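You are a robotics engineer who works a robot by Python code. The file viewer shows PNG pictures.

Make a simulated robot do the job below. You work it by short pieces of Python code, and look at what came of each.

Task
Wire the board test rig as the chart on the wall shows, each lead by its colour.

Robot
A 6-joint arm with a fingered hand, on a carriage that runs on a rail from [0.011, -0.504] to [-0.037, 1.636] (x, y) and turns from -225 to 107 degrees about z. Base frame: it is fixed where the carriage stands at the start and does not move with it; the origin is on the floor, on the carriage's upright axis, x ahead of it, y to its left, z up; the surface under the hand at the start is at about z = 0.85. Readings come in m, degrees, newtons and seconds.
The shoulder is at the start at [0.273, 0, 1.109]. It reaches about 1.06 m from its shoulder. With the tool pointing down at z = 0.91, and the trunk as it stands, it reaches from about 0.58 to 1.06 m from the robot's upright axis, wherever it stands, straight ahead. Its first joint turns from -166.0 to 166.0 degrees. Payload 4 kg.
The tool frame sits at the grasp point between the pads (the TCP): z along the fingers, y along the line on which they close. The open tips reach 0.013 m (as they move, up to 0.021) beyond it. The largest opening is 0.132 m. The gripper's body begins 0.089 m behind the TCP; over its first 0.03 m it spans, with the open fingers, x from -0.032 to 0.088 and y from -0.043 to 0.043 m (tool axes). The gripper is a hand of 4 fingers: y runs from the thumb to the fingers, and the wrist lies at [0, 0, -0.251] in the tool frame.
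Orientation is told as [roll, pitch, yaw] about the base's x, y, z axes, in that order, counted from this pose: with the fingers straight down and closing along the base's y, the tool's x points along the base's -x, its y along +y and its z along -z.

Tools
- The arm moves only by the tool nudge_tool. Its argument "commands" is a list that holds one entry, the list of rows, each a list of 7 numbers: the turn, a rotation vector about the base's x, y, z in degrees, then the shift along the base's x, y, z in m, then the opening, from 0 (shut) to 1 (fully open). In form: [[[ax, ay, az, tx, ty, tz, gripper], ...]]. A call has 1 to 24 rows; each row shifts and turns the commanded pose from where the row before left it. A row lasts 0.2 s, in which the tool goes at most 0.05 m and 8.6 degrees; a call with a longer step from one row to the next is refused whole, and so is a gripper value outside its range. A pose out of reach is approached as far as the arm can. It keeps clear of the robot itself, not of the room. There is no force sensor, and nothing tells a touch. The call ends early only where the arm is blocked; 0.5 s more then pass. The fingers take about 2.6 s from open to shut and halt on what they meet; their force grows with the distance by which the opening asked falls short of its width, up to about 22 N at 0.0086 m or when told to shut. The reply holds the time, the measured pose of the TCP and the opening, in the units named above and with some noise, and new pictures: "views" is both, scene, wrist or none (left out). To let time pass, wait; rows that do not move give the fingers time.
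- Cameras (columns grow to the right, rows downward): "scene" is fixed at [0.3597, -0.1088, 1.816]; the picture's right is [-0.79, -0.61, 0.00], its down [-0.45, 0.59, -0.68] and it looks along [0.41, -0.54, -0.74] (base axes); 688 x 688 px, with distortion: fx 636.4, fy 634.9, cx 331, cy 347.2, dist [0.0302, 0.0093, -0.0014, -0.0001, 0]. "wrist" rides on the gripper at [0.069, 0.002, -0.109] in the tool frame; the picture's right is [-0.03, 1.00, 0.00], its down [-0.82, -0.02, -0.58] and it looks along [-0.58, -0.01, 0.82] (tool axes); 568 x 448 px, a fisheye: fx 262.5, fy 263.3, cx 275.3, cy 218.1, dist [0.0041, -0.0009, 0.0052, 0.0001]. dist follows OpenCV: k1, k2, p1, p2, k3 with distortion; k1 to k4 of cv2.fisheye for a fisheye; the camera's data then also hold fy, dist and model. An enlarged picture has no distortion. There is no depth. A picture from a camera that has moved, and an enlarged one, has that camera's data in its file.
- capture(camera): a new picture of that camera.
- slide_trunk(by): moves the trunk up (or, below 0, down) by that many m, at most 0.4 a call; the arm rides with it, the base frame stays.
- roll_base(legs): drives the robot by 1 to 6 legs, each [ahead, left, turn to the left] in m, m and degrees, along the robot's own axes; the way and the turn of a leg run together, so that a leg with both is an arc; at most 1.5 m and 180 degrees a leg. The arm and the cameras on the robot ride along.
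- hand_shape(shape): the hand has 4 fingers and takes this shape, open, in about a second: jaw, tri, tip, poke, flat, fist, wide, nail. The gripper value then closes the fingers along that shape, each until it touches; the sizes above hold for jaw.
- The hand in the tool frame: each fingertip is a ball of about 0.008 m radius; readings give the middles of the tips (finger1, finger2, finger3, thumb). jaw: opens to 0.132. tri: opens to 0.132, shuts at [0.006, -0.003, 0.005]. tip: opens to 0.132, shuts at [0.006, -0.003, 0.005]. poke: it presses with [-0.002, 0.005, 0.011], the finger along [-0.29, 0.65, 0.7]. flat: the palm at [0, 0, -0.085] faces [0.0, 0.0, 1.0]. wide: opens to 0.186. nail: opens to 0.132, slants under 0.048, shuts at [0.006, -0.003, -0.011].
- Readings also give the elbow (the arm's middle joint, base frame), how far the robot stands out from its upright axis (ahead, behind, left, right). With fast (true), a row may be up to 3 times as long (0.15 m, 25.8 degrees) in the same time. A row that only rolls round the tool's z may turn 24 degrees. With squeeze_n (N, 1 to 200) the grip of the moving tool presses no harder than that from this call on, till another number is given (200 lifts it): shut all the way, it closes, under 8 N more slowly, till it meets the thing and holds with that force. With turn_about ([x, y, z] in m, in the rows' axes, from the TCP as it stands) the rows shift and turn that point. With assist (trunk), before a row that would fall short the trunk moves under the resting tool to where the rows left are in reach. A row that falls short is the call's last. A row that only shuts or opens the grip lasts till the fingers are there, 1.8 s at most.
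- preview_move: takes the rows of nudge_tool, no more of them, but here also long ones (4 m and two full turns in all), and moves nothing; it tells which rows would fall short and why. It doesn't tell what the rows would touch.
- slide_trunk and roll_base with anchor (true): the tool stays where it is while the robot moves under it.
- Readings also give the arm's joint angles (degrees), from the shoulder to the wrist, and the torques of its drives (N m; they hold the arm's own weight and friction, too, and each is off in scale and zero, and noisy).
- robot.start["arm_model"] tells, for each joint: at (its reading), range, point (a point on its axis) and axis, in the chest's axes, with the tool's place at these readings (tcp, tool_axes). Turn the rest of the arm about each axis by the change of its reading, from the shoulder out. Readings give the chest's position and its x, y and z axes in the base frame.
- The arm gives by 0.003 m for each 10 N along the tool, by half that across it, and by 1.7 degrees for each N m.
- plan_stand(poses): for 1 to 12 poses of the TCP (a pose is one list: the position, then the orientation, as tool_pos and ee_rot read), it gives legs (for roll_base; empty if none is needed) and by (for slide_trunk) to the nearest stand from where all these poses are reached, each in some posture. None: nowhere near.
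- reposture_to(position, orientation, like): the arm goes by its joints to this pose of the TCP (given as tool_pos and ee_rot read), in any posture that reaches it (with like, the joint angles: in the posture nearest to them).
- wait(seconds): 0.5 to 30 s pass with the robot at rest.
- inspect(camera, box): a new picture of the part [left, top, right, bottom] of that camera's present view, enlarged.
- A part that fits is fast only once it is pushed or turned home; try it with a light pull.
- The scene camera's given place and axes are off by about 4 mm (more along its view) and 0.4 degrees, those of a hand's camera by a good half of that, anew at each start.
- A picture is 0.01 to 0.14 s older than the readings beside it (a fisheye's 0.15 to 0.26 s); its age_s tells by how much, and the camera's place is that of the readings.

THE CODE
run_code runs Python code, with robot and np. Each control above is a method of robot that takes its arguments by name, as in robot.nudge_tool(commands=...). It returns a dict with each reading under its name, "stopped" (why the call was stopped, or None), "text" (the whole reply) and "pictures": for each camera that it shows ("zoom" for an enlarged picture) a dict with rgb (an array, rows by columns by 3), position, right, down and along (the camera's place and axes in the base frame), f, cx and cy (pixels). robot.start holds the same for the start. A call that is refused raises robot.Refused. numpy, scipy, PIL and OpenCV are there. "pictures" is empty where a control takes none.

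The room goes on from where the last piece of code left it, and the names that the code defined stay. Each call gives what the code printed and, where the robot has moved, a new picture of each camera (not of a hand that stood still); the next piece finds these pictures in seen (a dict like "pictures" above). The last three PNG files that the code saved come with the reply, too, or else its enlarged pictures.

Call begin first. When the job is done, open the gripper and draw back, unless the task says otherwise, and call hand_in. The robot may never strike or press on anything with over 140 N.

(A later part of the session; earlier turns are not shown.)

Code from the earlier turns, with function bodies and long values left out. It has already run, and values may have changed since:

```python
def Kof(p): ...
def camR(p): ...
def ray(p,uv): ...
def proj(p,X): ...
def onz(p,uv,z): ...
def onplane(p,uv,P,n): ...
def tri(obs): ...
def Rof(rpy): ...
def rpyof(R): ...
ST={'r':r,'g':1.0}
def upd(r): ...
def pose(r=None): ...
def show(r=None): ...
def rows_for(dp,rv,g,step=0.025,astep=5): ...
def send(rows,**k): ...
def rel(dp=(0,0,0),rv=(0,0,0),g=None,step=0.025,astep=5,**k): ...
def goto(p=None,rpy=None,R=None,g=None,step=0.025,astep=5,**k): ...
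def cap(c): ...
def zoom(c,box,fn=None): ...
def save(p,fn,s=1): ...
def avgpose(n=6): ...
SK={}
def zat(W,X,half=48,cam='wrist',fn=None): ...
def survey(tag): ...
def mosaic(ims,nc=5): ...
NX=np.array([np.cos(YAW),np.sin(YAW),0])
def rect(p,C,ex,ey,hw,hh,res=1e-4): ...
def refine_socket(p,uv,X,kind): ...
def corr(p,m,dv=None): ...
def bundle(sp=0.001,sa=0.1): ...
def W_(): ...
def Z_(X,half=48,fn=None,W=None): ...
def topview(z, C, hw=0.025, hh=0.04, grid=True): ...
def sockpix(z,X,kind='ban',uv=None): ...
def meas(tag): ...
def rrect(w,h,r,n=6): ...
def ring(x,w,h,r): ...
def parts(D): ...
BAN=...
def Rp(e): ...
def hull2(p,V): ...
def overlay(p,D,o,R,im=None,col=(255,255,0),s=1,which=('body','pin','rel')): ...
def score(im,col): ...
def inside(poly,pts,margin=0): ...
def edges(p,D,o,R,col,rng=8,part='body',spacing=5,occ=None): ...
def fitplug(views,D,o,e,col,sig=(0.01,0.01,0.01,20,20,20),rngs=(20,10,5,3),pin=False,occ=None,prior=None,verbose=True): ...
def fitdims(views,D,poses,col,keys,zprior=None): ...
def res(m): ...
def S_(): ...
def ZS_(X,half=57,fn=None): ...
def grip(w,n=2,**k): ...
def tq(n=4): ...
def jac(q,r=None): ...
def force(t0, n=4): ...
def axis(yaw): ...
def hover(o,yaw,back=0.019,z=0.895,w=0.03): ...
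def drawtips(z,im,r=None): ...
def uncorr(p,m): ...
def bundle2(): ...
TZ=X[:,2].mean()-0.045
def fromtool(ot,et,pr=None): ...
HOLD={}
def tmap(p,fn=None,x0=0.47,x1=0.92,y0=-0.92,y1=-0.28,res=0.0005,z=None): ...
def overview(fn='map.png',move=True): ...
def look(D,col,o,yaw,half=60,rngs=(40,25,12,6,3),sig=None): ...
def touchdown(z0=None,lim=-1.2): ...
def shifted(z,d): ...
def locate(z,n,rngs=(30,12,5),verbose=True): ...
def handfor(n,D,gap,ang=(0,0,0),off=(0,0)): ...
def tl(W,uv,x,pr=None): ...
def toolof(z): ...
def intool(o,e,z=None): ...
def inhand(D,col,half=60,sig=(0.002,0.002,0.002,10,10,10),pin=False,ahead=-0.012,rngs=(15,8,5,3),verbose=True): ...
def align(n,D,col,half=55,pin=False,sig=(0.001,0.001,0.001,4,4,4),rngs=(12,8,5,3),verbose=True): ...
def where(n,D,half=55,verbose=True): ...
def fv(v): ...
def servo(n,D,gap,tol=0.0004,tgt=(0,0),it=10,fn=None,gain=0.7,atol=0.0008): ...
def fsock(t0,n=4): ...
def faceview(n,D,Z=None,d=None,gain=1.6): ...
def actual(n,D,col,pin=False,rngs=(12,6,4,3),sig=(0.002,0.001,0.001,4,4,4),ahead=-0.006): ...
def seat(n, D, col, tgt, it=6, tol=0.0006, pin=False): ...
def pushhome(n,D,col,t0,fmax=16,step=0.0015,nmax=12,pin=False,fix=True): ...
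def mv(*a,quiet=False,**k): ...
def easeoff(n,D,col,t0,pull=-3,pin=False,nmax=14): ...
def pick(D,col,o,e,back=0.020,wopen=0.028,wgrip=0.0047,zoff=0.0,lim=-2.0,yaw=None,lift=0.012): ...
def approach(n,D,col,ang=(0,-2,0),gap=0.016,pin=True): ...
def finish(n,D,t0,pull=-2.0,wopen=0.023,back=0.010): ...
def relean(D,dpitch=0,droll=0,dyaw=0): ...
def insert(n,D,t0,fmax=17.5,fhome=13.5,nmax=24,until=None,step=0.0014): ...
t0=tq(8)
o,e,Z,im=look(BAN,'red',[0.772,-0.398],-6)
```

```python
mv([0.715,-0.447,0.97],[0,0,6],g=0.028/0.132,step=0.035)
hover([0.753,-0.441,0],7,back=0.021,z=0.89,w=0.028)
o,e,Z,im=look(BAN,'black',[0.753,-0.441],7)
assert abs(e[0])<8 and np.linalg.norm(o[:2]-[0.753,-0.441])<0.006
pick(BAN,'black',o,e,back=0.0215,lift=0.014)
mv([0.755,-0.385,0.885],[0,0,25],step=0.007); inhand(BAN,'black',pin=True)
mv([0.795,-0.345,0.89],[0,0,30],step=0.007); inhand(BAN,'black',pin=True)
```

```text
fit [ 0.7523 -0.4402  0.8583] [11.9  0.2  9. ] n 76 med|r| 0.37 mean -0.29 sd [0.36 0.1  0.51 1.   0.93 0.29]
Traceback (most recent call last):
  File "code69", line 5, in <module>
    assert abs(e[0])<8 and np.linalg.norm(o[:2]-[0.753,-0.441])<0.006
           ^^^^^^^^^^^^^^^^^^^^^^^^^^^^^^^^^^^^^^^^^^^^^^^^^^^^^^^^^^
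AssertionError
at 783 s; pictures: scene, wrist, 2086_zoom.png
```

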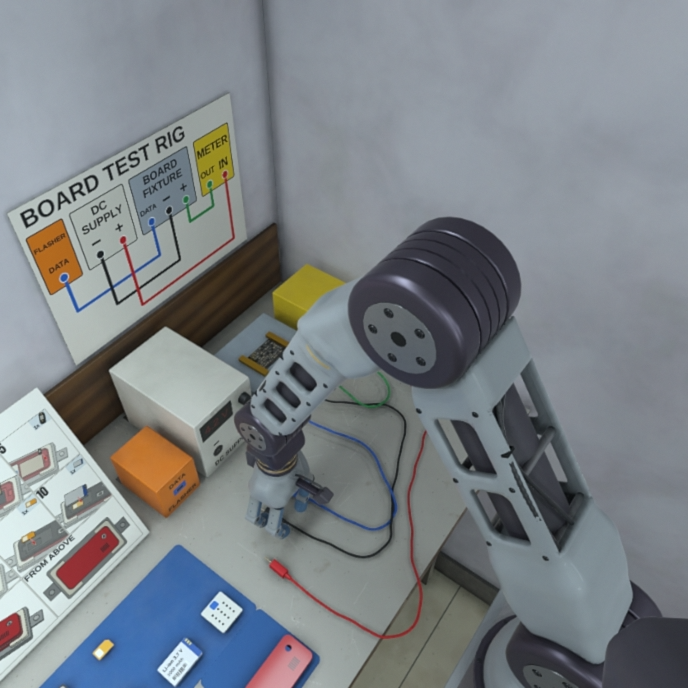

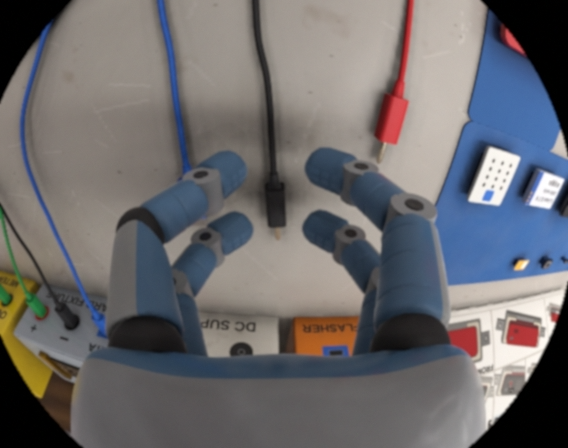

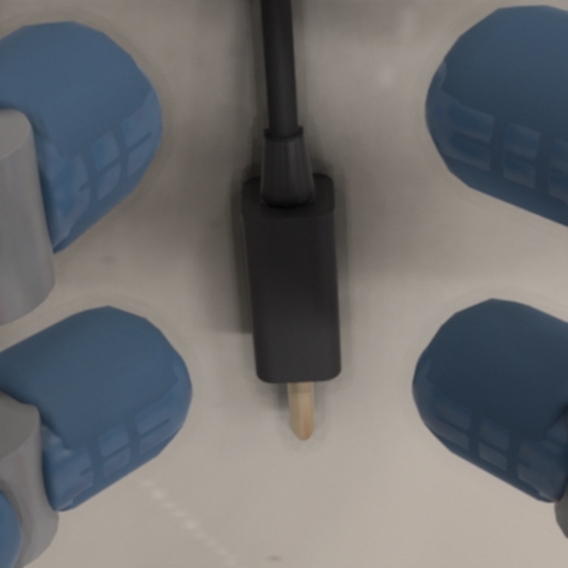

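```python
def look(D,col,o,yaw,half=60,rngs=(40,25,12,6,3),sig=None):
    o=np.array([o[0],o[1],TZ+D['h']/2]); W=W_(); Z=Z_(o-0.012*axis(yaw),half=half,W=W)
    o,e,E,rr=fitplug([Z],D,o,[0,0,yaw],col,sig=sig or (0.01,0.01,0.0007,0.4,0.5,20),rngs=rngs)
    return o,e,Z,overlay(Z,D,o,Rp(e))
o,e,Z,im=look(BAN,'black',o,9,rngs=(20,10,5,3)); save(im,'b.png')
pick(BAN,'black',o,e,back=0.0215,lift=0.014)
mv([0.755,-0.385,0.885],[0,0,25],step=0.007); inhand(BAN,'black',pin=True)
mv([0.795,-0.345,0.89],[0,0,30],step=0.007); inhand(BAN,'black',pin=True);
```

```text
fit [ 0.7534 -0.4394  0.8569] [ 0.1 -0.1  9. ] n 72 med|r| 0.42 mean 0.36 sd [0.32 0.08 0.44 0.38 0.5  0.25]
fit [ 0.7538 -0.4399  0.8564] [ 0.1 -0.2  8.5] n 84 med|r| 0.47 mean 0.38 sd [0.46 0.08 0.5  0.39 0.5  0.23]
touch at 0.8644 [0.714, -0.4467, 0.8642] [-0.  -0.1 -2.2]
fit [ 0.7544 -0.4405  0.8564] [-0.  -0.3  8.4] n 84 med|r| 0.50 mean 0.29 sd [0.43 0.08 0.43 0.39 0.49 0.2 ]
[-0.041   0.0002  0.0081] [-0.1339 -0.3118 -0.5932]
0.006 [[0.0172, 0.0055, 0.003], [-0.0175, 0.0121, 0.0051], [-0.018, -0.0117, 0.0051], [0.0186, -0.006, 0.0034]]
in hand [-41.2   0.5   7.4] [ 0.5 -4.6  0.2] world [ 0.7545 -0.4402  0.8572] [ 0.5 -4.6  9.2] n 53 res 0.26
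in hand [-40.3   0.6   8.8] [-1.8 -1.3 -0.3] world [ 0.7536 -0.4396  0.8686] [-1.8 -1.1  8.8] n 96 res 0.32
in hand [-40.3   0.6   8.3] [-0.5 -1.1  0.1] world [ 0.7916 -0.3697  0.8768] [-0.7 -1.  24.6] n 90 res 0.21
in hand [-40.4   0.6   8. ] [-1.  -1.2 -0. ] world [ 0.8308 -0.3267  0.8809] [-1.1 -1.5 29.9] n 90 res 0.29
at 804 s; pictures: scene, wrist, b.png, a.png
```

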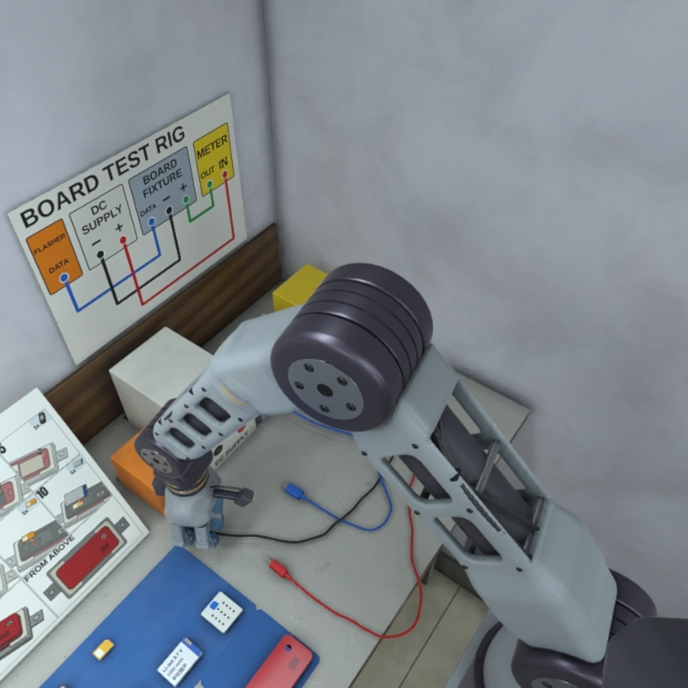

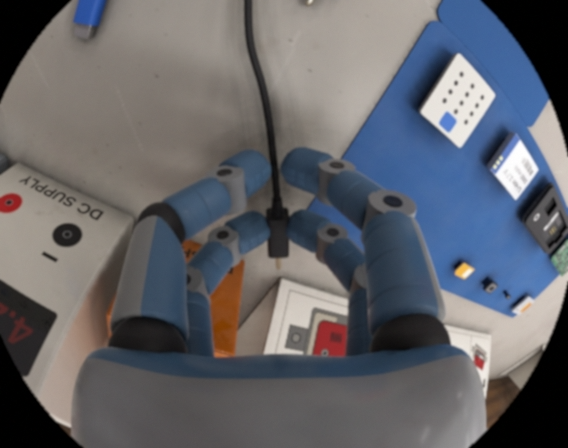

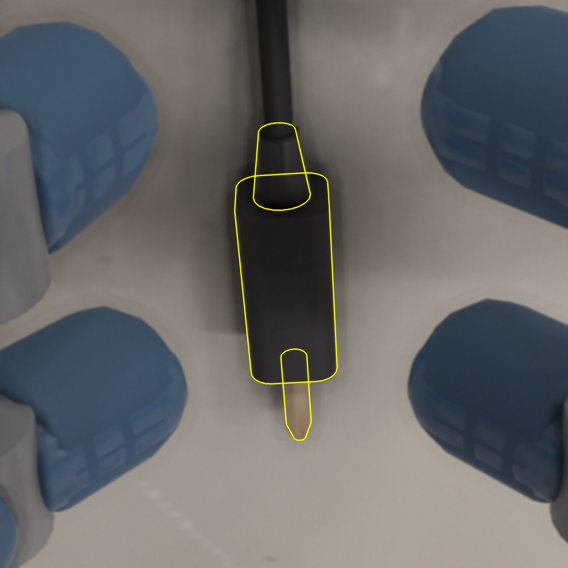

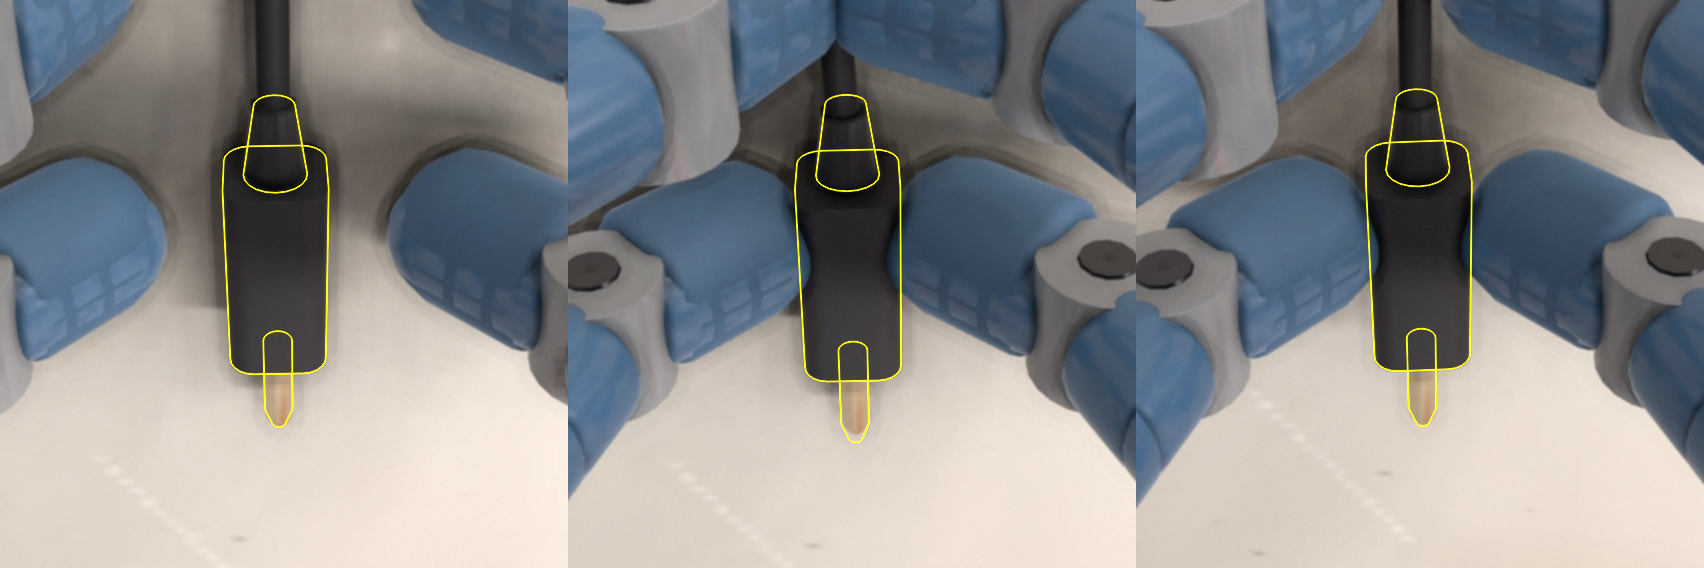

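```python
mv([0.795,-0.40,0.895],[0,0,5],step=0.008); mv([0.797,-0.46,0.902],[0,0,0],step=0.008); inhand(BAN,'black',pin=True)
im1=approach('SM',BAN,'black',gap=0.02,ang=(0,-3,0)); show()
off,ang,im2=servo('SM',BAN,0.003,tol=0.0005)
save(np.clip(np.hstack([im1,im2,HOLD['Z']['rgb']])*1.3,0,255).astype(np.uint8),'a.png')
```

```text
in hand [-40.4   0.5   7.7] [-0.2 -1.6 -0.1] world [ 0.8379 -0.4579  0.8924] [-0.  -1.7  0.3] n 87 res 0.32
  face fix mm [-1.32 -0.28  0.12] n 529 res 0.10 sd [0.05 0.01 0.05]
  in hand [-40.4   0.4   7.9] [-0.6 -1.3 -0.1] n 89 | tip (along,left,up) mm [-20.86  -0.66  -1.47] ang [-0.2 -2.4 -0.1]
  face fix mm [-1.33 -0.26  0.17] n 529 res 0.11 sd [0.05 0.01 0.05]
  in hand [-40.5   0.4   8. ] [-0.7 -1.3 -0.1] n 90 | tip (along,left,up) mm [-20.82  -0.66  -1.51] ang [-0.3 -2.4 -0.1]
t 809.9 p [0.7993, -0.4644, 0.9012] rpy [0.3, -1.2, 1.3] w 0.0047 q [3.0, 33.4, 0.0, 112.3, 0.7, 33.1, -94.2]
  tip (along,left,up) mm [-20.83  -0.66  -1.51] ang [-0.3 -2.4 -0.1] face pts 529 fix [-1.3 -0.3  0.2]
  tip (along,left,up) mm [-2.36  0.57 -1.74] ang [-0.3 -2.4 -0.1] face pts 369 fix [0.7 0.7 0.7]
  tip (along,left,up) mm [-2.55  0.57 -0.62] ang [-0.4 -2.5 -0.2] face pts 347 fix [-0.1 -0.3  0.6]
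  tip (along,left,up) mm [-2.46  0.57  0.29] ang [-0.4 -2.5 -0.1] face pts 335 fix [-0.  -0.  -0.2]
  tip (along,left,up) mm [-2.7  -0.82  0.24] ang [-0.3 -2.5  0. ] face pts 325 fix [-0.6 -0.5  0.2]
  tip (along,left,up) mm [-3.42  0.02  0.28] ang [-0.4 -2.5 -0.1] face pts 355 fix [-1.1  0.2 -0.6]
at 816 s; pictures: scene, wrist, a.png
```

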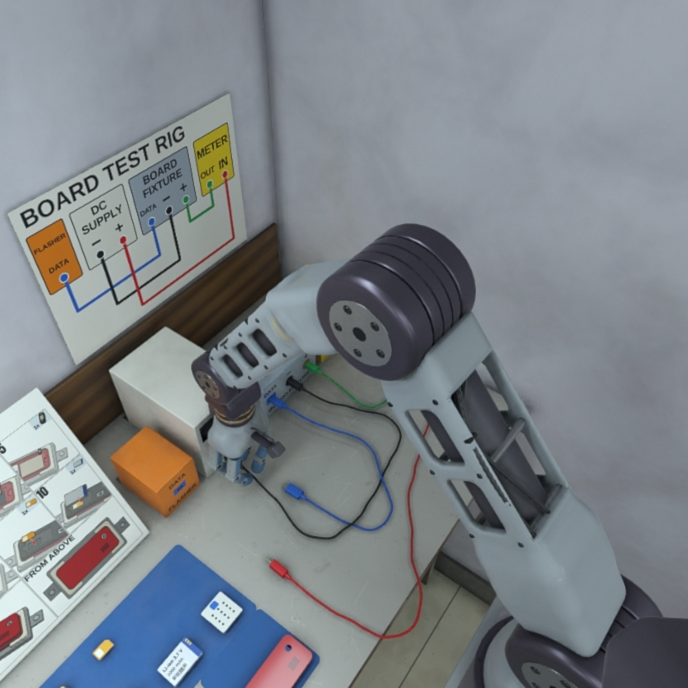

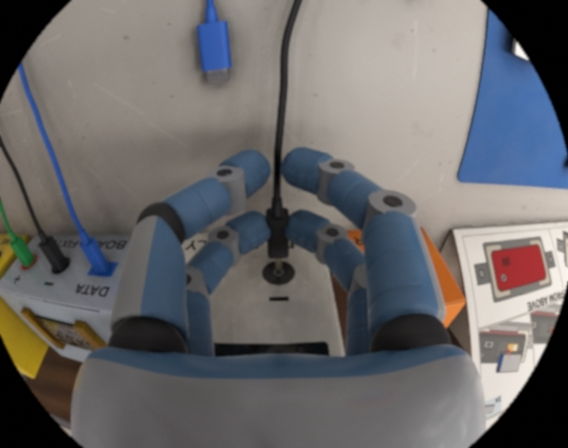

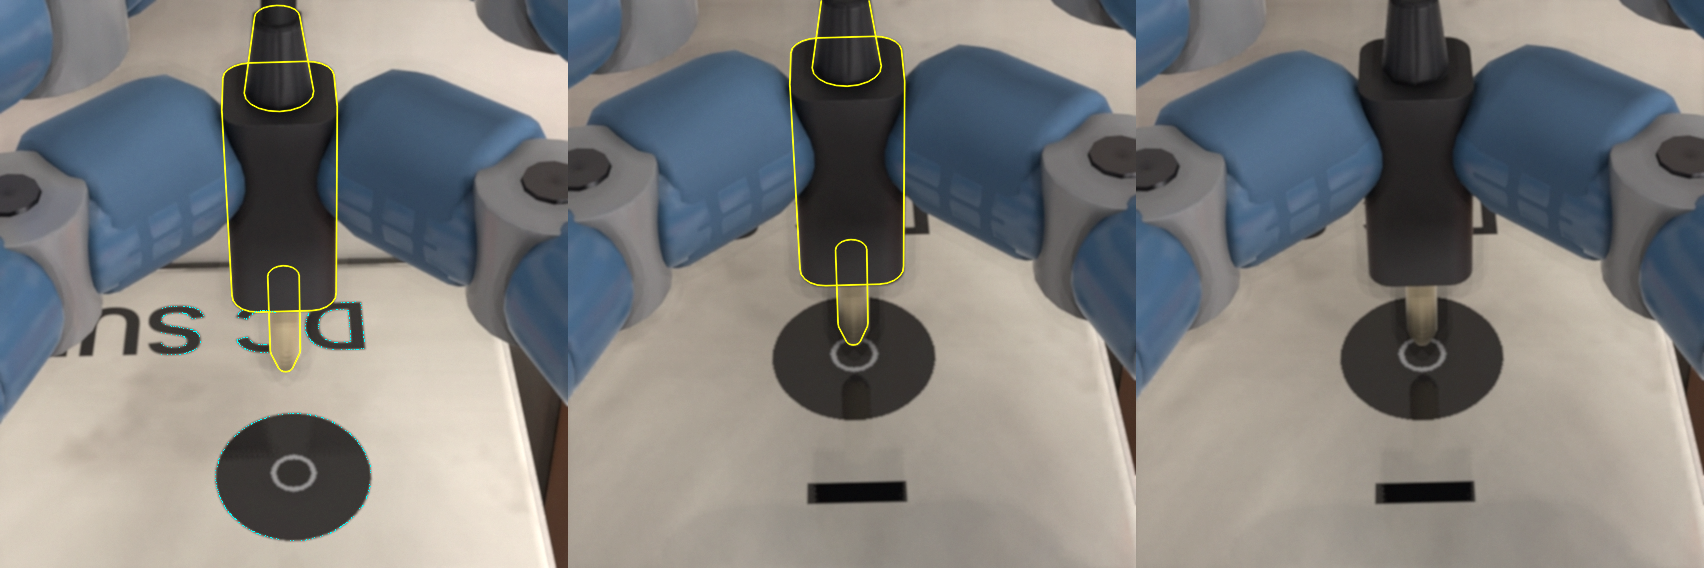

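```python
t0=tq(8); insert('SM',BAN,t0)
```

```text
F [-0.1 -0.   0.3]  tip (along,left,up) mm [-1.48 -0.54  0.1 ] ang [-0.4 -2.4 -0.1] face pts 315 fix [ 1.   0.  -0.1]
F [-0.1 -0.2  0.3]  tip (along,left,up) mm [-1.03 -1.35  0.24] ang [-0.4 -2.5 -0.1] face pts 297 fix [-1.1  0.9 -0.5]
F [-0.2 -0.2  0.5]  tip (along,left,up) mm [ 0.64 -0.14  0.17] ang [-0.3 -2.5 -0.1] face pts 287 fix [-0.1 -0.9 -0.5]
F [ 0.2 -0.1  0.3]  tip (along,left,up) mm [ 2.13 -0.35  0.09] ang [-0.4 -2.4 -0.1] face pts 264 fix [-0.3  0.2  0.4]
F [0.4 0.7 0.5]  tip (along,left,up) mm [ 3.62  0.66 -0.  ] ang [-0.3 -2.5 -0.1] face pts 250 fix [-0.6 -1.1 -0.1]
F [0.8 0.9 0.7]  tip (along,left,up) mm [ 4.37  0.99 -0.22] ang [-0.4 -2.3 -0.1] face pts 249 fix [ 0.7 -0.2  1. ]
F [2.2 0.8 0.9]  tip (along,left,up) mm [ 5.31  0.69 -0.17] ang [-0.3 -2.5 -0.1] face pts 244 fix [-0.9 -0.4 -0.7]
F [2.9 0.4 0.9]  tip (along,left,up) mm [ 6.06  0.48 -0.37] ang [-0.4 -2.4 -0.1] face pts 244 fix [-0.6  0.1 -0.1]
F [ 3.  -0.2  0.6]  tip (along,left,up) mm [ 8.27  0.17 -0.34] ang [-0.4 -2.4 -0.1] face pts 244 fix [-0.9 -0.4 -0.7]
F [ 2.8 -0.2  1.1]  tip (along,left,up) mm [ 9.58  0.06 -0.28] ang [-0.4 -2.3 -0.1] face pts 243 fix [-0.1  0.9  0.5]
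F [ 4.1 -0.9  0.5]  tip (along,left,up) mm [10.54 -0.48 -0.98] ang [-0.3 -2.4 -0.1] face pts 245 fix [ 0.9  1.3 -0.9]
F [ 5.7 -1.   0.9]  tip (along,left,up) mm [11.55 -0.47 -0.18] ang [-0.3 -2.3  0. ] face pts 241 fix [ 1.2 -0.4  0.1]
F [ 7.2 -0.5  0.6]  tip (along,left,up) mm [12.11 -0.31 -0.34] ang [-0.4 -2.2  0. ] face pts 242 fix [1.5 0.1 0.4]
F [ 8.2 -0.4  1. ]  tip (along,left,up) mm [12.84 -0.14  0.2 ] ang [-0.4 -2.2  0. ] face pts 243 fix [ 0.1 -0.1 -0.2]
F [11.   0.6  0.8]  tip (along,left,up) mm [13.54  0.35  0.01] ang [-0.4 -2.1 -0.2] face pts 240 fix [-1.3 -0.4  0.8]
F [9.1 0.8 1.2]  tip (along,left,up) mm [15.97  0.23  0.05] ang [-0.3 -2.2 -0.3] face pts 234 fix [0.3 0.9 0.1]
F [8.9 0.7 1.2]  tip (along,left,up) mm [17.27  0.29  0.29] ang [-0.4 -2.2 -0.1] face pts 225 fix [0.5 0.5 0.7]
F [12.8 -0.9  1.1]  tip (along,left,up) mm [17.96 -0.11 -0.11] ang [-0.4 -2.1  0. ] face pts 219 fix [-1.6  0.1  0.8]
F [15.8 -0.3  0.4]  tip (along,left,up) mm [18.25 -0.12 -0.18] ang [-0.4 -2.2 -0. ] face pts 207 fix [ 0.6  0.  -1.3]
at 849 s; pictures: scene, wrist, a.png, b.png
```

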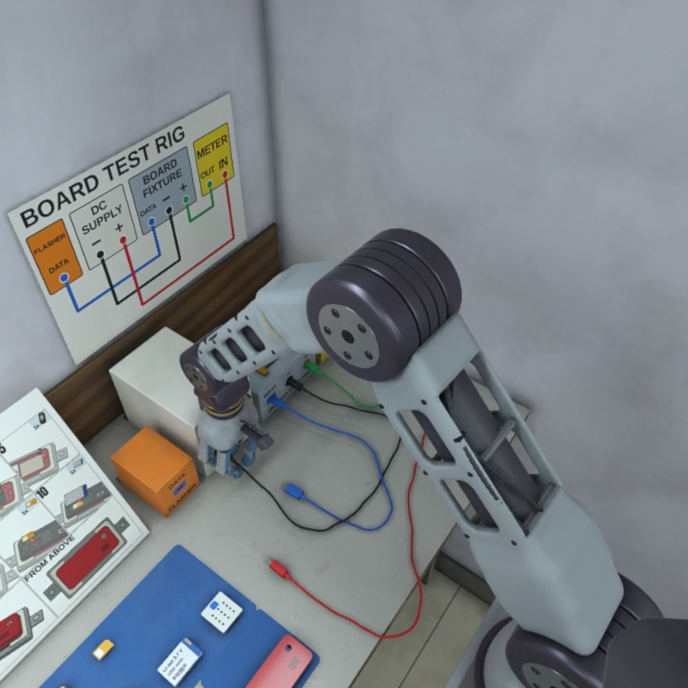

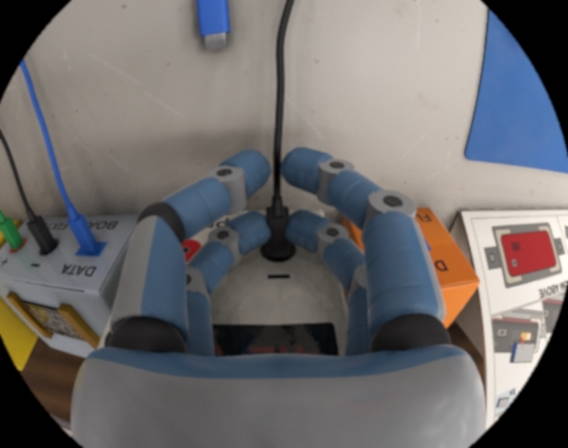

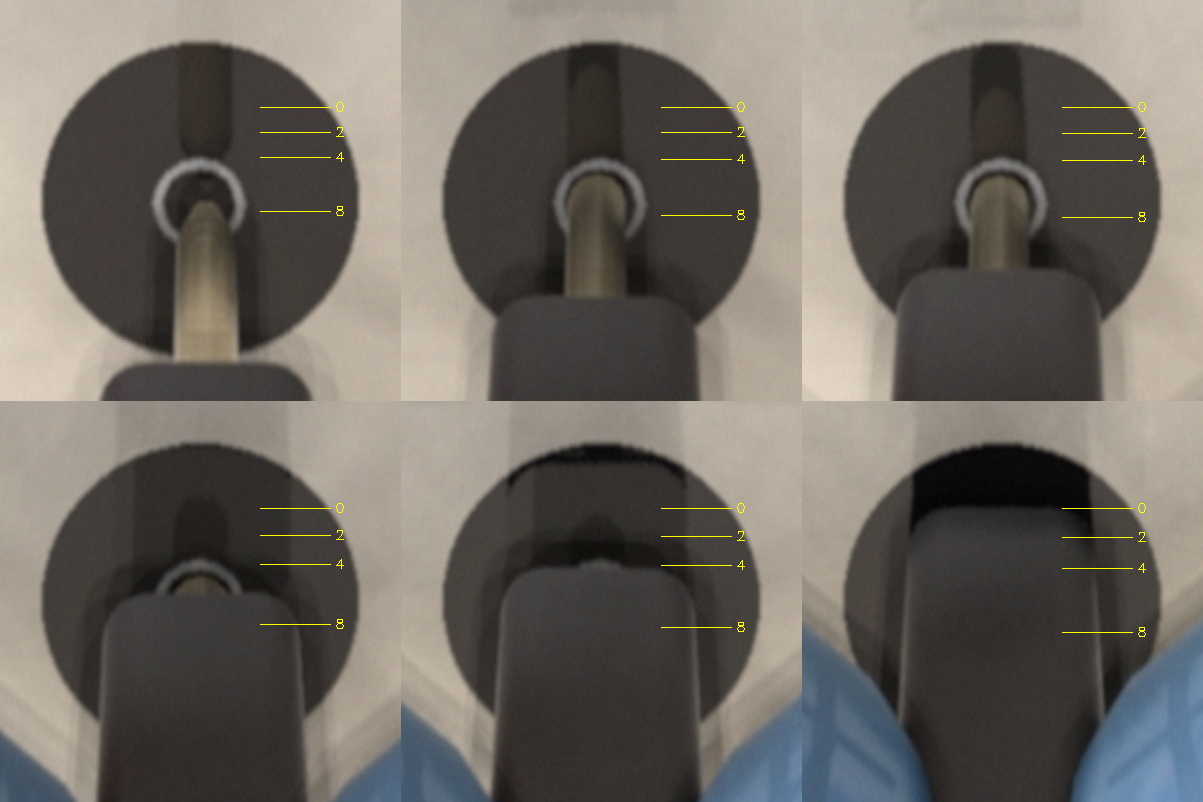

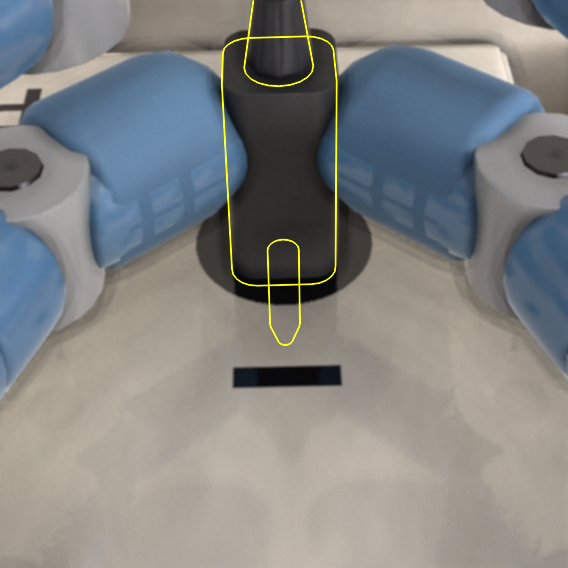

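```python
finish('SM',BAN,t0,wopen=0.022,back=0.014)
mv([0.75,-0.49,0.95],[0,0,4],g=0.5)
Cu=np.array([0.745,-0.499,TZ+0.004])
mv([0.72,-0.50,0.925],[0,0,4]); Za1=Z_(Cu)
mv([0.725,-0.53,0.945],[25,0,4]); Za2=Z_(Cu)
mv([0.74,-0.50,0.93],[0,26,4]); Za3=Z_(Cu)
mv([0.72,-0.50,0.95],[0,0,4])
USA=dict(w=0.018,h=0.009,r=0.003,L=0.030,pw=0.012,ph=0.0045,pr=0.0005,pl=0.010,tl=0.0025,ti=0.0008,ra=0.0038,rb=0.0025,rl=0.010)
V=[Za1,Za2,Za3]; qs=[]
for z in V:
    o,e,E,rr=fitplug([z],USA,[0.753,-0.497,TZ+0.0045],[0,0,6],'blue',sig=(0.01,0.01,0.001,0.1,0.1,20),rngs=(40,25,15,10)); qs.append(np.r_[o,e])
USA,qs=fitdims(V,USA,qs,'blue',['w','h','r','L']); USA,qs=fitdims(V,USA,qs,'blue',['w','h','r','L'])
save(mosaic([overlay(z,USA,q[:3],Rp(q[3:])) for z,q in zip(V,qs)]+[z['rgb'] for z in V],3),'b.png')
overview();
```

```text
10.4 5.5 5.3 1.5 -1.5 -1.7 -2.9 
  tip (along,left,up) mm [16.8   0.03 -0.72] ang [-0.4 -2.9 -0. ] face pts 234 fix [-0.5 -0.2  0.8]
rest [-1.3 -0.   0.8]
  tip (along,left,up) mm [16.85 -0.02 -1.57] ang [-0.4 -2.6 -0. ] face pts 242 fix [-0.1  0.9 -0. ]
fit [ 0.7585 -0.4973  0.8474] [-0.   0.   3.3] n 120 med|r| 0.28 mean 0.28 sd [0.16 0.05 0.31 0.1  0.1  0.15]
fit [ 0.7565 -0.4939  0.8492] [0.  0.  3.4] n 114 med|r| 0.36 mean -0.10 sd [0.2  0.19 0.4  0.1  0.1  0.19]
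fit [ 0.7552 -0.4966  0.845 ] [-0.  -0.   3.3] n 118 med|r| 0.36 mean 0.36 sd [0.07 0.05 0.44 0.1  0.1  0.16]
{'w': np.float64(17.02), 'h': np.float64(10.08), 'r': np.float64(3.1), 'L': np.float64(27.88)} [[ 0.753  -0.4978  0.856   0.      0.      3.327 ]
 [ 0.7527 -0.497   0.8559  0.      0.      3.3133]
 [ 0.7536 -0.4967  0.8556  0.      0.      3.3141]] 0.10000259785736916
{'w': np.float64(17.03), 'h': np.float64(10.04), 'r': np.float64(3.09), 'L': np.float64(27.89)} [[ 0.753  -0.4978  0.856   0.      0.      3.3254]
 [ 0.7527 -0.497   0.8559  0.      0.      3.318 ]
 [ 0.7536 -0.4967  0.8555  0.      0.      3.3135]] 0.02472675338459851
at 881 s; pictures: scene, wrist, a.png, b.png, map.png
```

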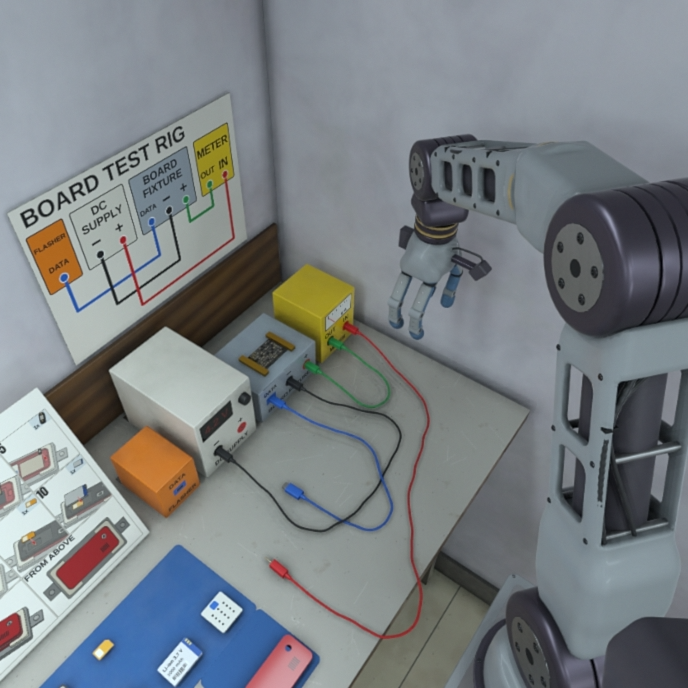

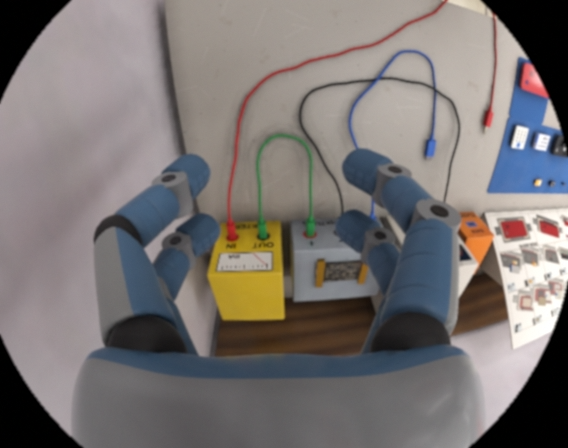

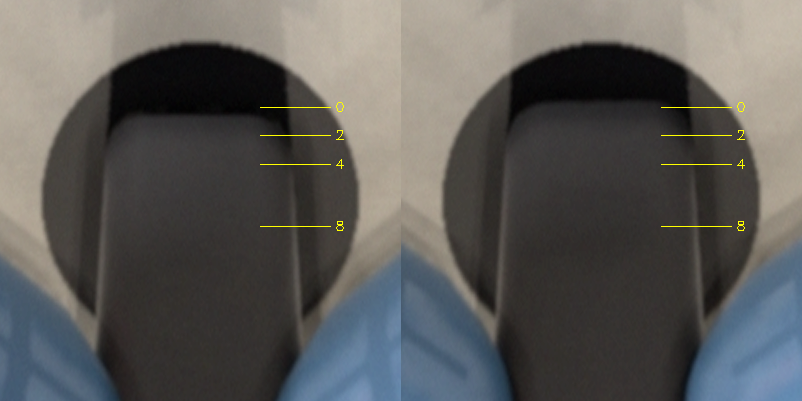

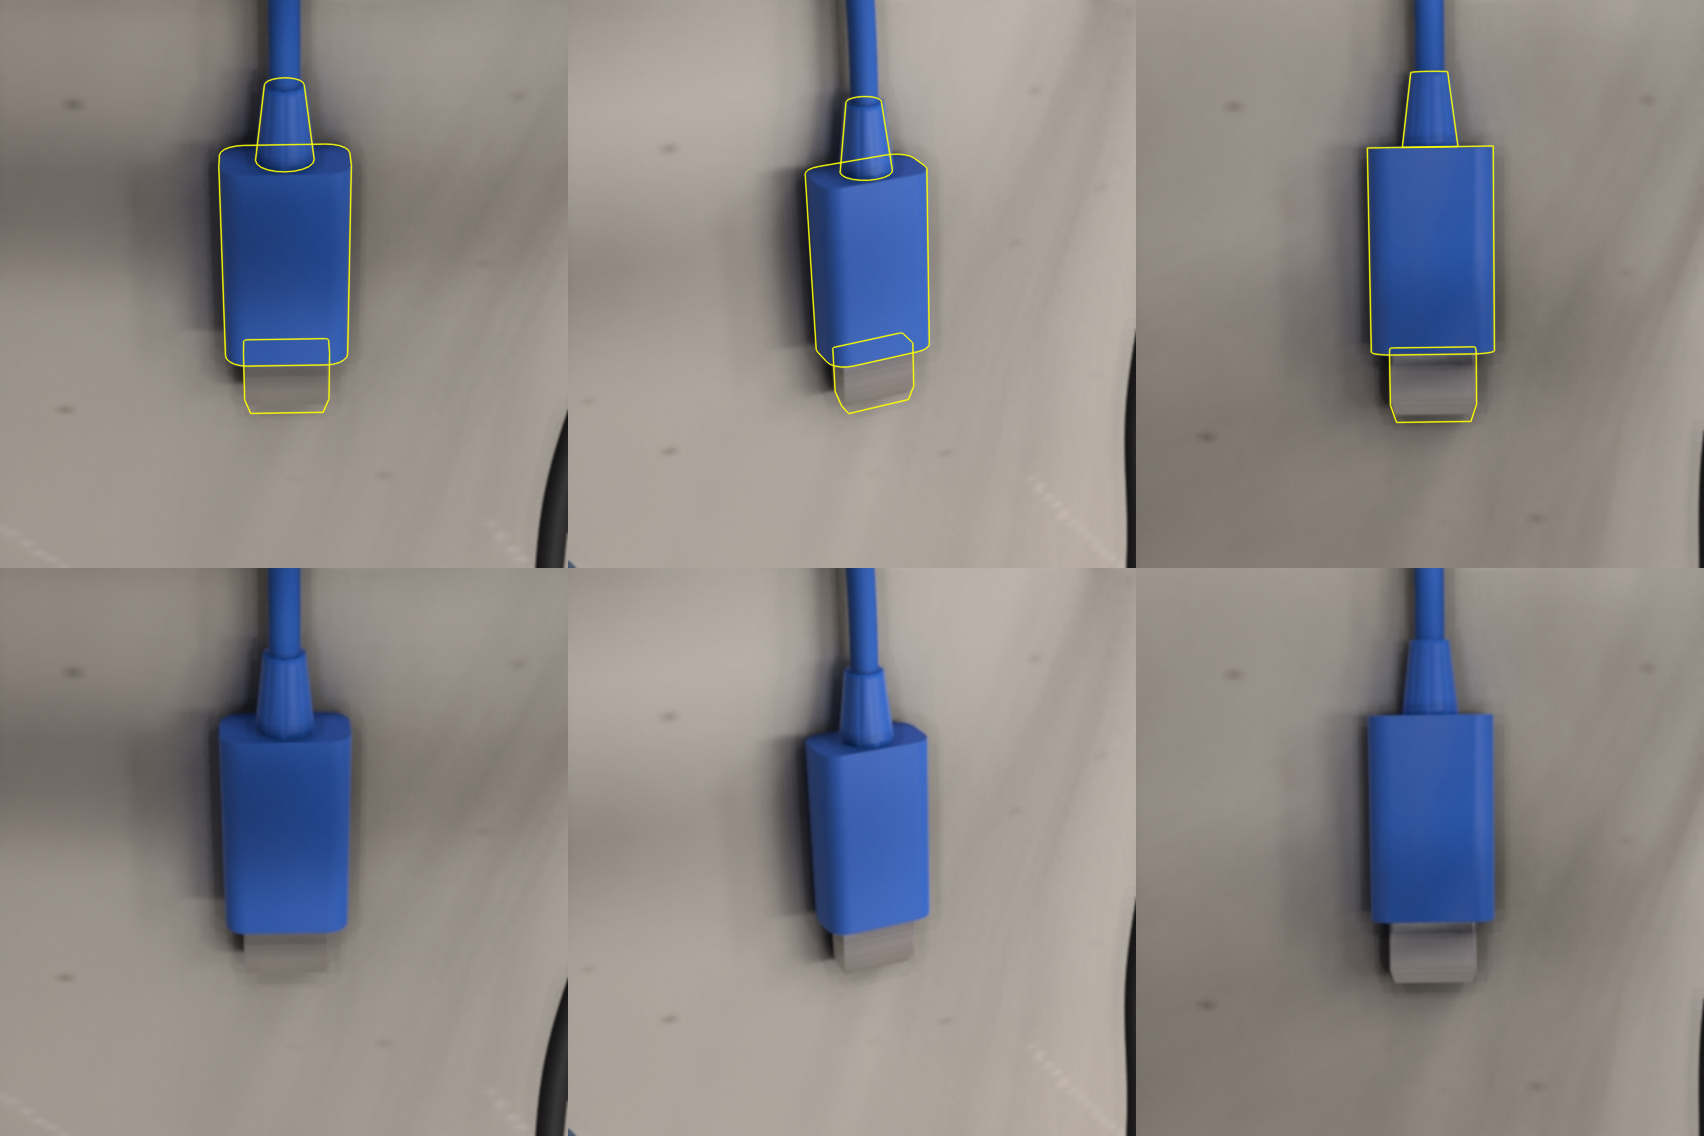

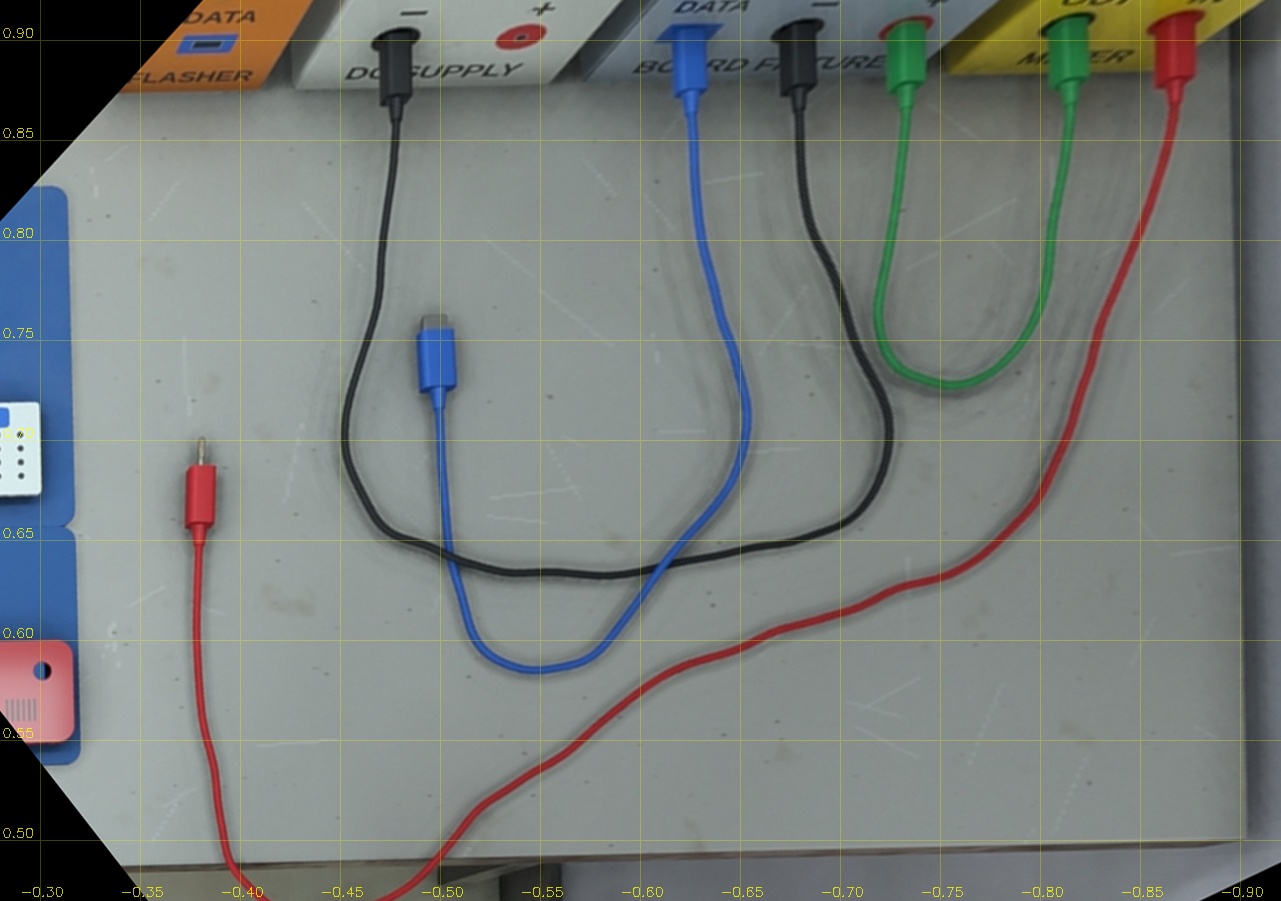

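```python
USA.update(w=0.01705,h=0.01005,r=0.0031,L=0.028,pl=0.009)
upd(robot.hand_shape(shape='nail')); r=grip(0.028,3); print(r['fingertips'])
mv([0.72,-0.50,0.96],[0,0,3.3],step=0.035)
hover([0.753,-0.4972,0],3.3,back=0.018,z=0.885,w=0.028)
o,e,Z,im=look(USA,'blue',[0.753,-0.4972],3.3); save(im,'b.png')
assert np.linalg.norm(o[:2]-[0.753,-0.4972])<0.006
pick(USA,'blue',o,e,back=0.019,wopen=0.028,wgrip=0.009,zoff=-0.0165,lim=-3,lift=0.008)
for i in range(2):
    upd(robot.wait(seconds=2)); inhand(USA,'blue')
```

```text
[[0.0177, 0.0222, -0.01], [-0.0178, 0.0216, -0.0112], [-0.0181, -0.0218, -0.0118], [0.0175, -0.0227, -0.0098]]
fit [ 0.7529 -0.4971  0.8559] [-0.   0.2  3.3] n 107 med|r| 0.22 mean -0.02 sd [0.2  0.06 0.26 0.37 0.44 0.18]
fit [ 0.7536 -0.4961  0.8569] [0.  0.2 3.3] n 115 med|r| 0.22 mean -0.03 sd [0.2  0.05 0.19 0.35 0.36 0.15]
touch at 0.8452 [0.7173, -0.4991, 0.8474] [ 0.2 -0.3 -5.3]
fit [ 0.7538 -0.4969  0.8562] [0.1 0.2 3.2] n 121 med|r| 0.21 mean -0.02 sd [0.19 0.05 0.17 0.34 0.33 0.14]
[-0.0368  0.001  -0.0095] [-0.1571  0.3248 -0.3215]
0.008 [[0.0186, 0.0075, -0.0116], [-0.0184, 0.0142, -0.0101], [-0.0177, -0.0144, -0.0112], [0.0186, -0.0117, -0.0112]]
in hand [-36.9   1.   -9.2] [-0.   0.2  1. ] world [ 0.7529 -0.497   0.8545] [0.2 0.  4.5] n 86 res 0.22
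in hand [-36.8   0.5  -7.3] [ 1.6 -0.4  0.2] world [ 0.7536 -0.4975  0.8586] [ 1.8 -0.3  3.8] n 86 res 0.21
in hand [-37.    0.6  -8.5] [ 2.7 -0.8  0.2] world [ 0.7537 -0.4973  0.8598] [ 2.9 -0.8  3.8] n 83 res 0.23
in hand [-36.8   0.4  -8.1] [ 1.4 -0.3  0.1] world [ 0.7535 -0.4975  0.8594] [ 1.6 -0.3  3.7] n 80 res 0.18
at 912 s; pictures: scene, wrist, b.png, a.png
```

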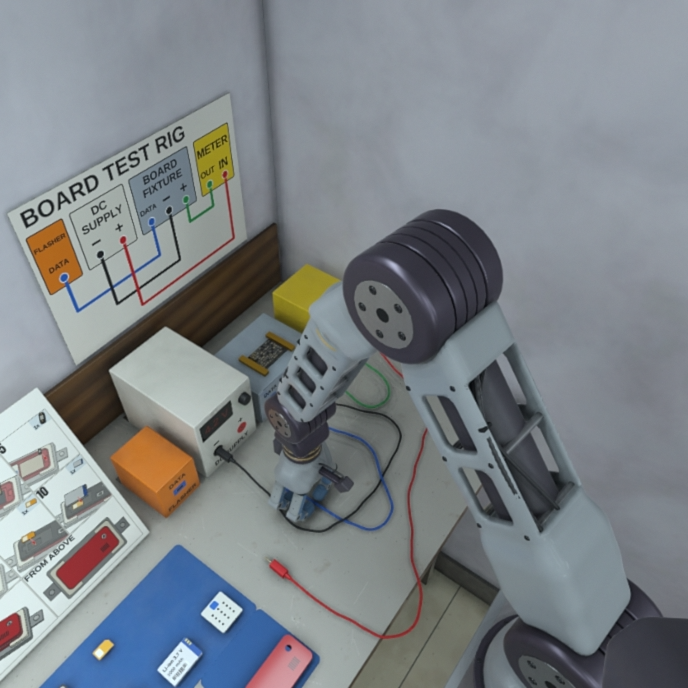

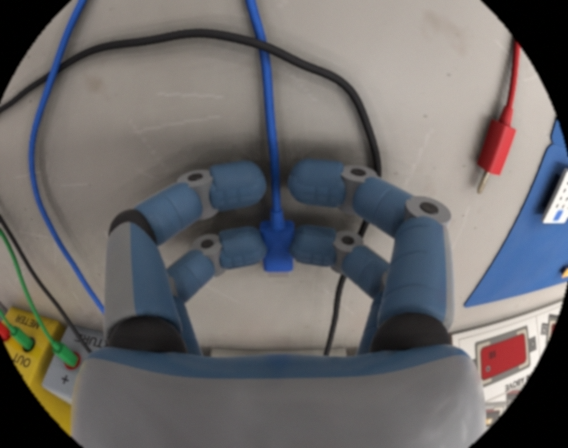

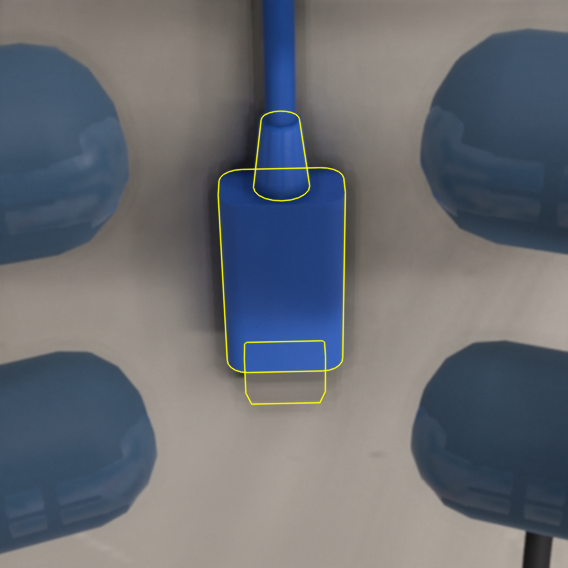

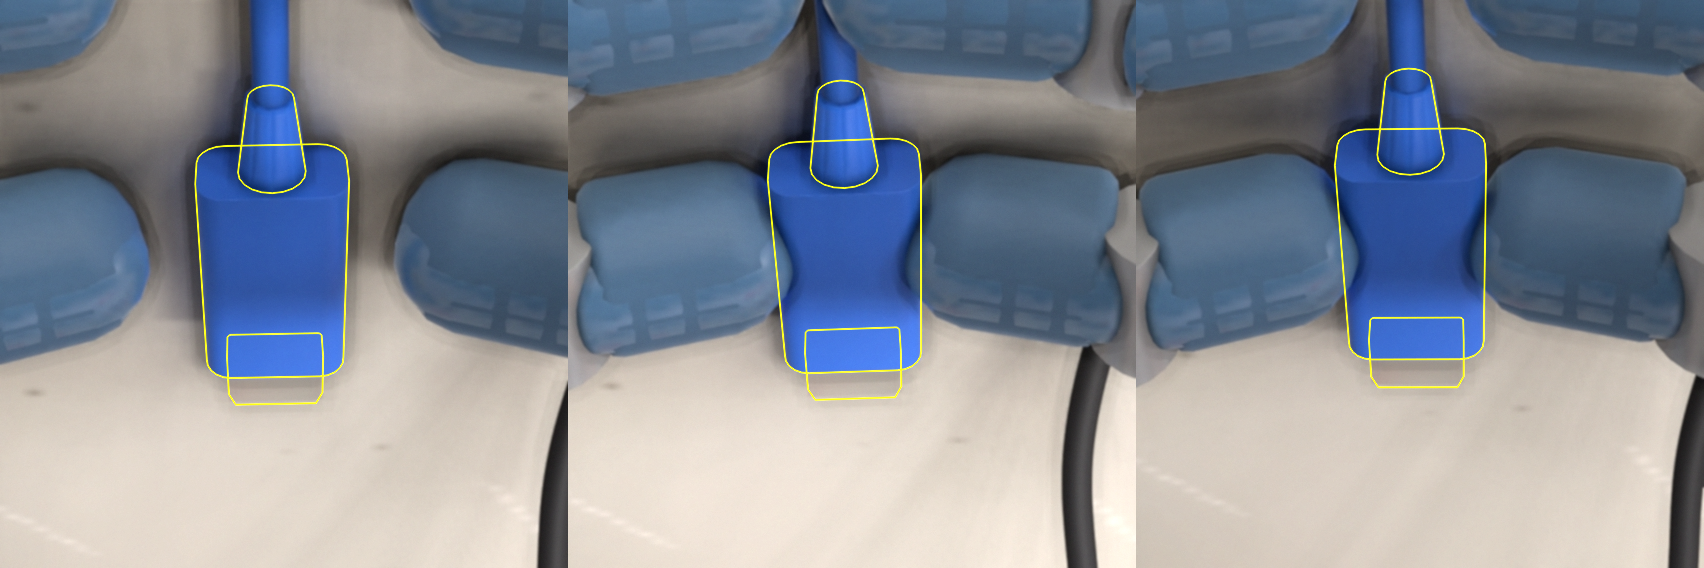

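```python
mv(dp=[0,0,0.034],step=0.005); inhand(USA,'blue')
mv([0.73,-0.445,0.888],[0,0,15],step=0.005); inhand(USA,'blue')
mv([0.765,-0.39,0.888],[0,0,15],step=0.005); o,e,Z,im=inhand(USA,'blue'); save(im,'a.png')
```

```text
in hand [-37.5   0.7  -7.9] [ 1.7 -1.2  0.2] world [ 0.7542 -0.497   0.8946] [ 1.8 -1.1  3.7] n 79 res 0.03
in hand [-37.5   0.7  -7.9] [ 1.5 -1.2  0.2] world [ 0.7653 -0.4354  0.8945] [ 1.4 -1.1 14.8] n 84 res 0.08
in hand [-37.5   0.6  -7.9] [ 1.2 -1.1  0.1] world [ 0.8001 -0.38    0.8968] [ 1.1 -1.  15.2] n 86 res 0.06
at 922 s; pictures: scene, wrist, a.png
```

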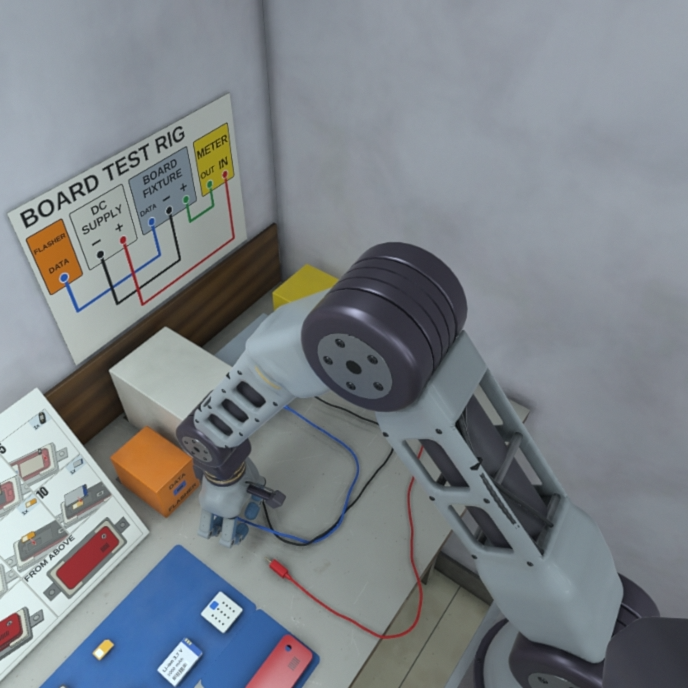

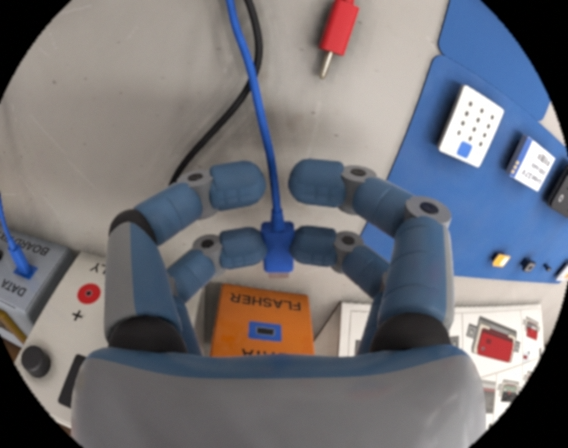

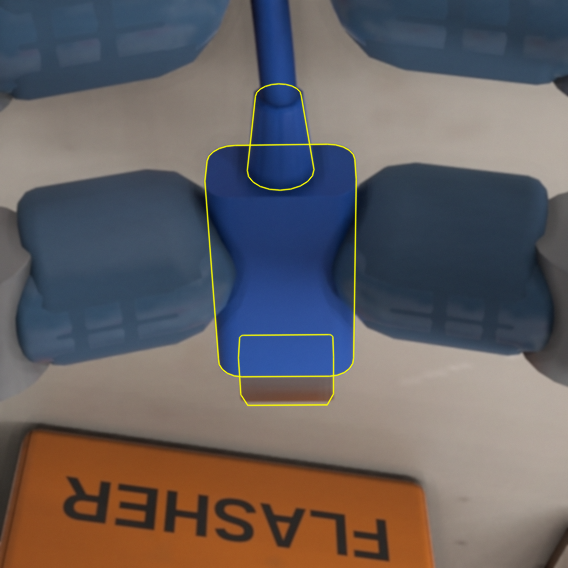

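```python
mv([0.795,-0.373,0.888],[0,0,3],step=0.005); inhand(USA,'blue')
im1=approach('FL',USA,'blue',gap=0.016,ang=(0,-1.2,0),pin=False); show()
off,ang,im2=servo('FL',USA,0.0025,tol=0.00035,it=14)
save(np.clip(np.hstack([im1,im2,HOLD['Z']['rgb']])*1.3,0,255).astype(np.uint8),'a.png'); save(faceview('FL',USA),'b.png',2)
```

```text
in hand [-37.4   0.6  -8.2] [ 1.6 -1.3  0.2] world [ 0.8321 -0.3712  0.8959] [ 1.4 -1.   3.2] n 83 res 0.08
  face fix mm [-1.86  2.55  0.8 ] n 275 res 0.13 sd [0.07 0.01 0.05]
  in hand [-37.3   0.6  -8.4] [ 1.5 -1.3  0.2] n 87 | tip (along,left,up) mm [-16.32   0.42   0.47] ang [-0.3 -1.3 -0.2]
  face fix mm [-1.86  2.55  0.8 ] n 279 res 0.13 sd [0.07 0.01 0.05]
  in hand [-37.2   0.6  -8.5] [ 1.5 -1.1  0.2] n 87 | tip (along,left,up) mm [-16.41   0.43   0.5 ] ang [-0.3 -1.1 -0.2]
t 925.9 p [0.8125, -0.3736, 0.8876] rpy [-1.6, -0.1, 1.1] w 0.0092 q [-7.9, 37.0, 0.0, 108.1, -3.0, 35.1, -80.0]
  tip (along,left,up) mm [-16.48   0.47   0.62] ang [-0.3 -1.1 -0.2] face pts 307 fix [-1.9  2.6  0.9]
  tip (along,left,up) mm [-2.66 -0.03 -0.06] ang [-0.2 -1.2 -0.1] face pts 304 fix [ 0.2  0.6 -0.1]
at 928 s; pictures: scene, wrist, a.png, b.png
```

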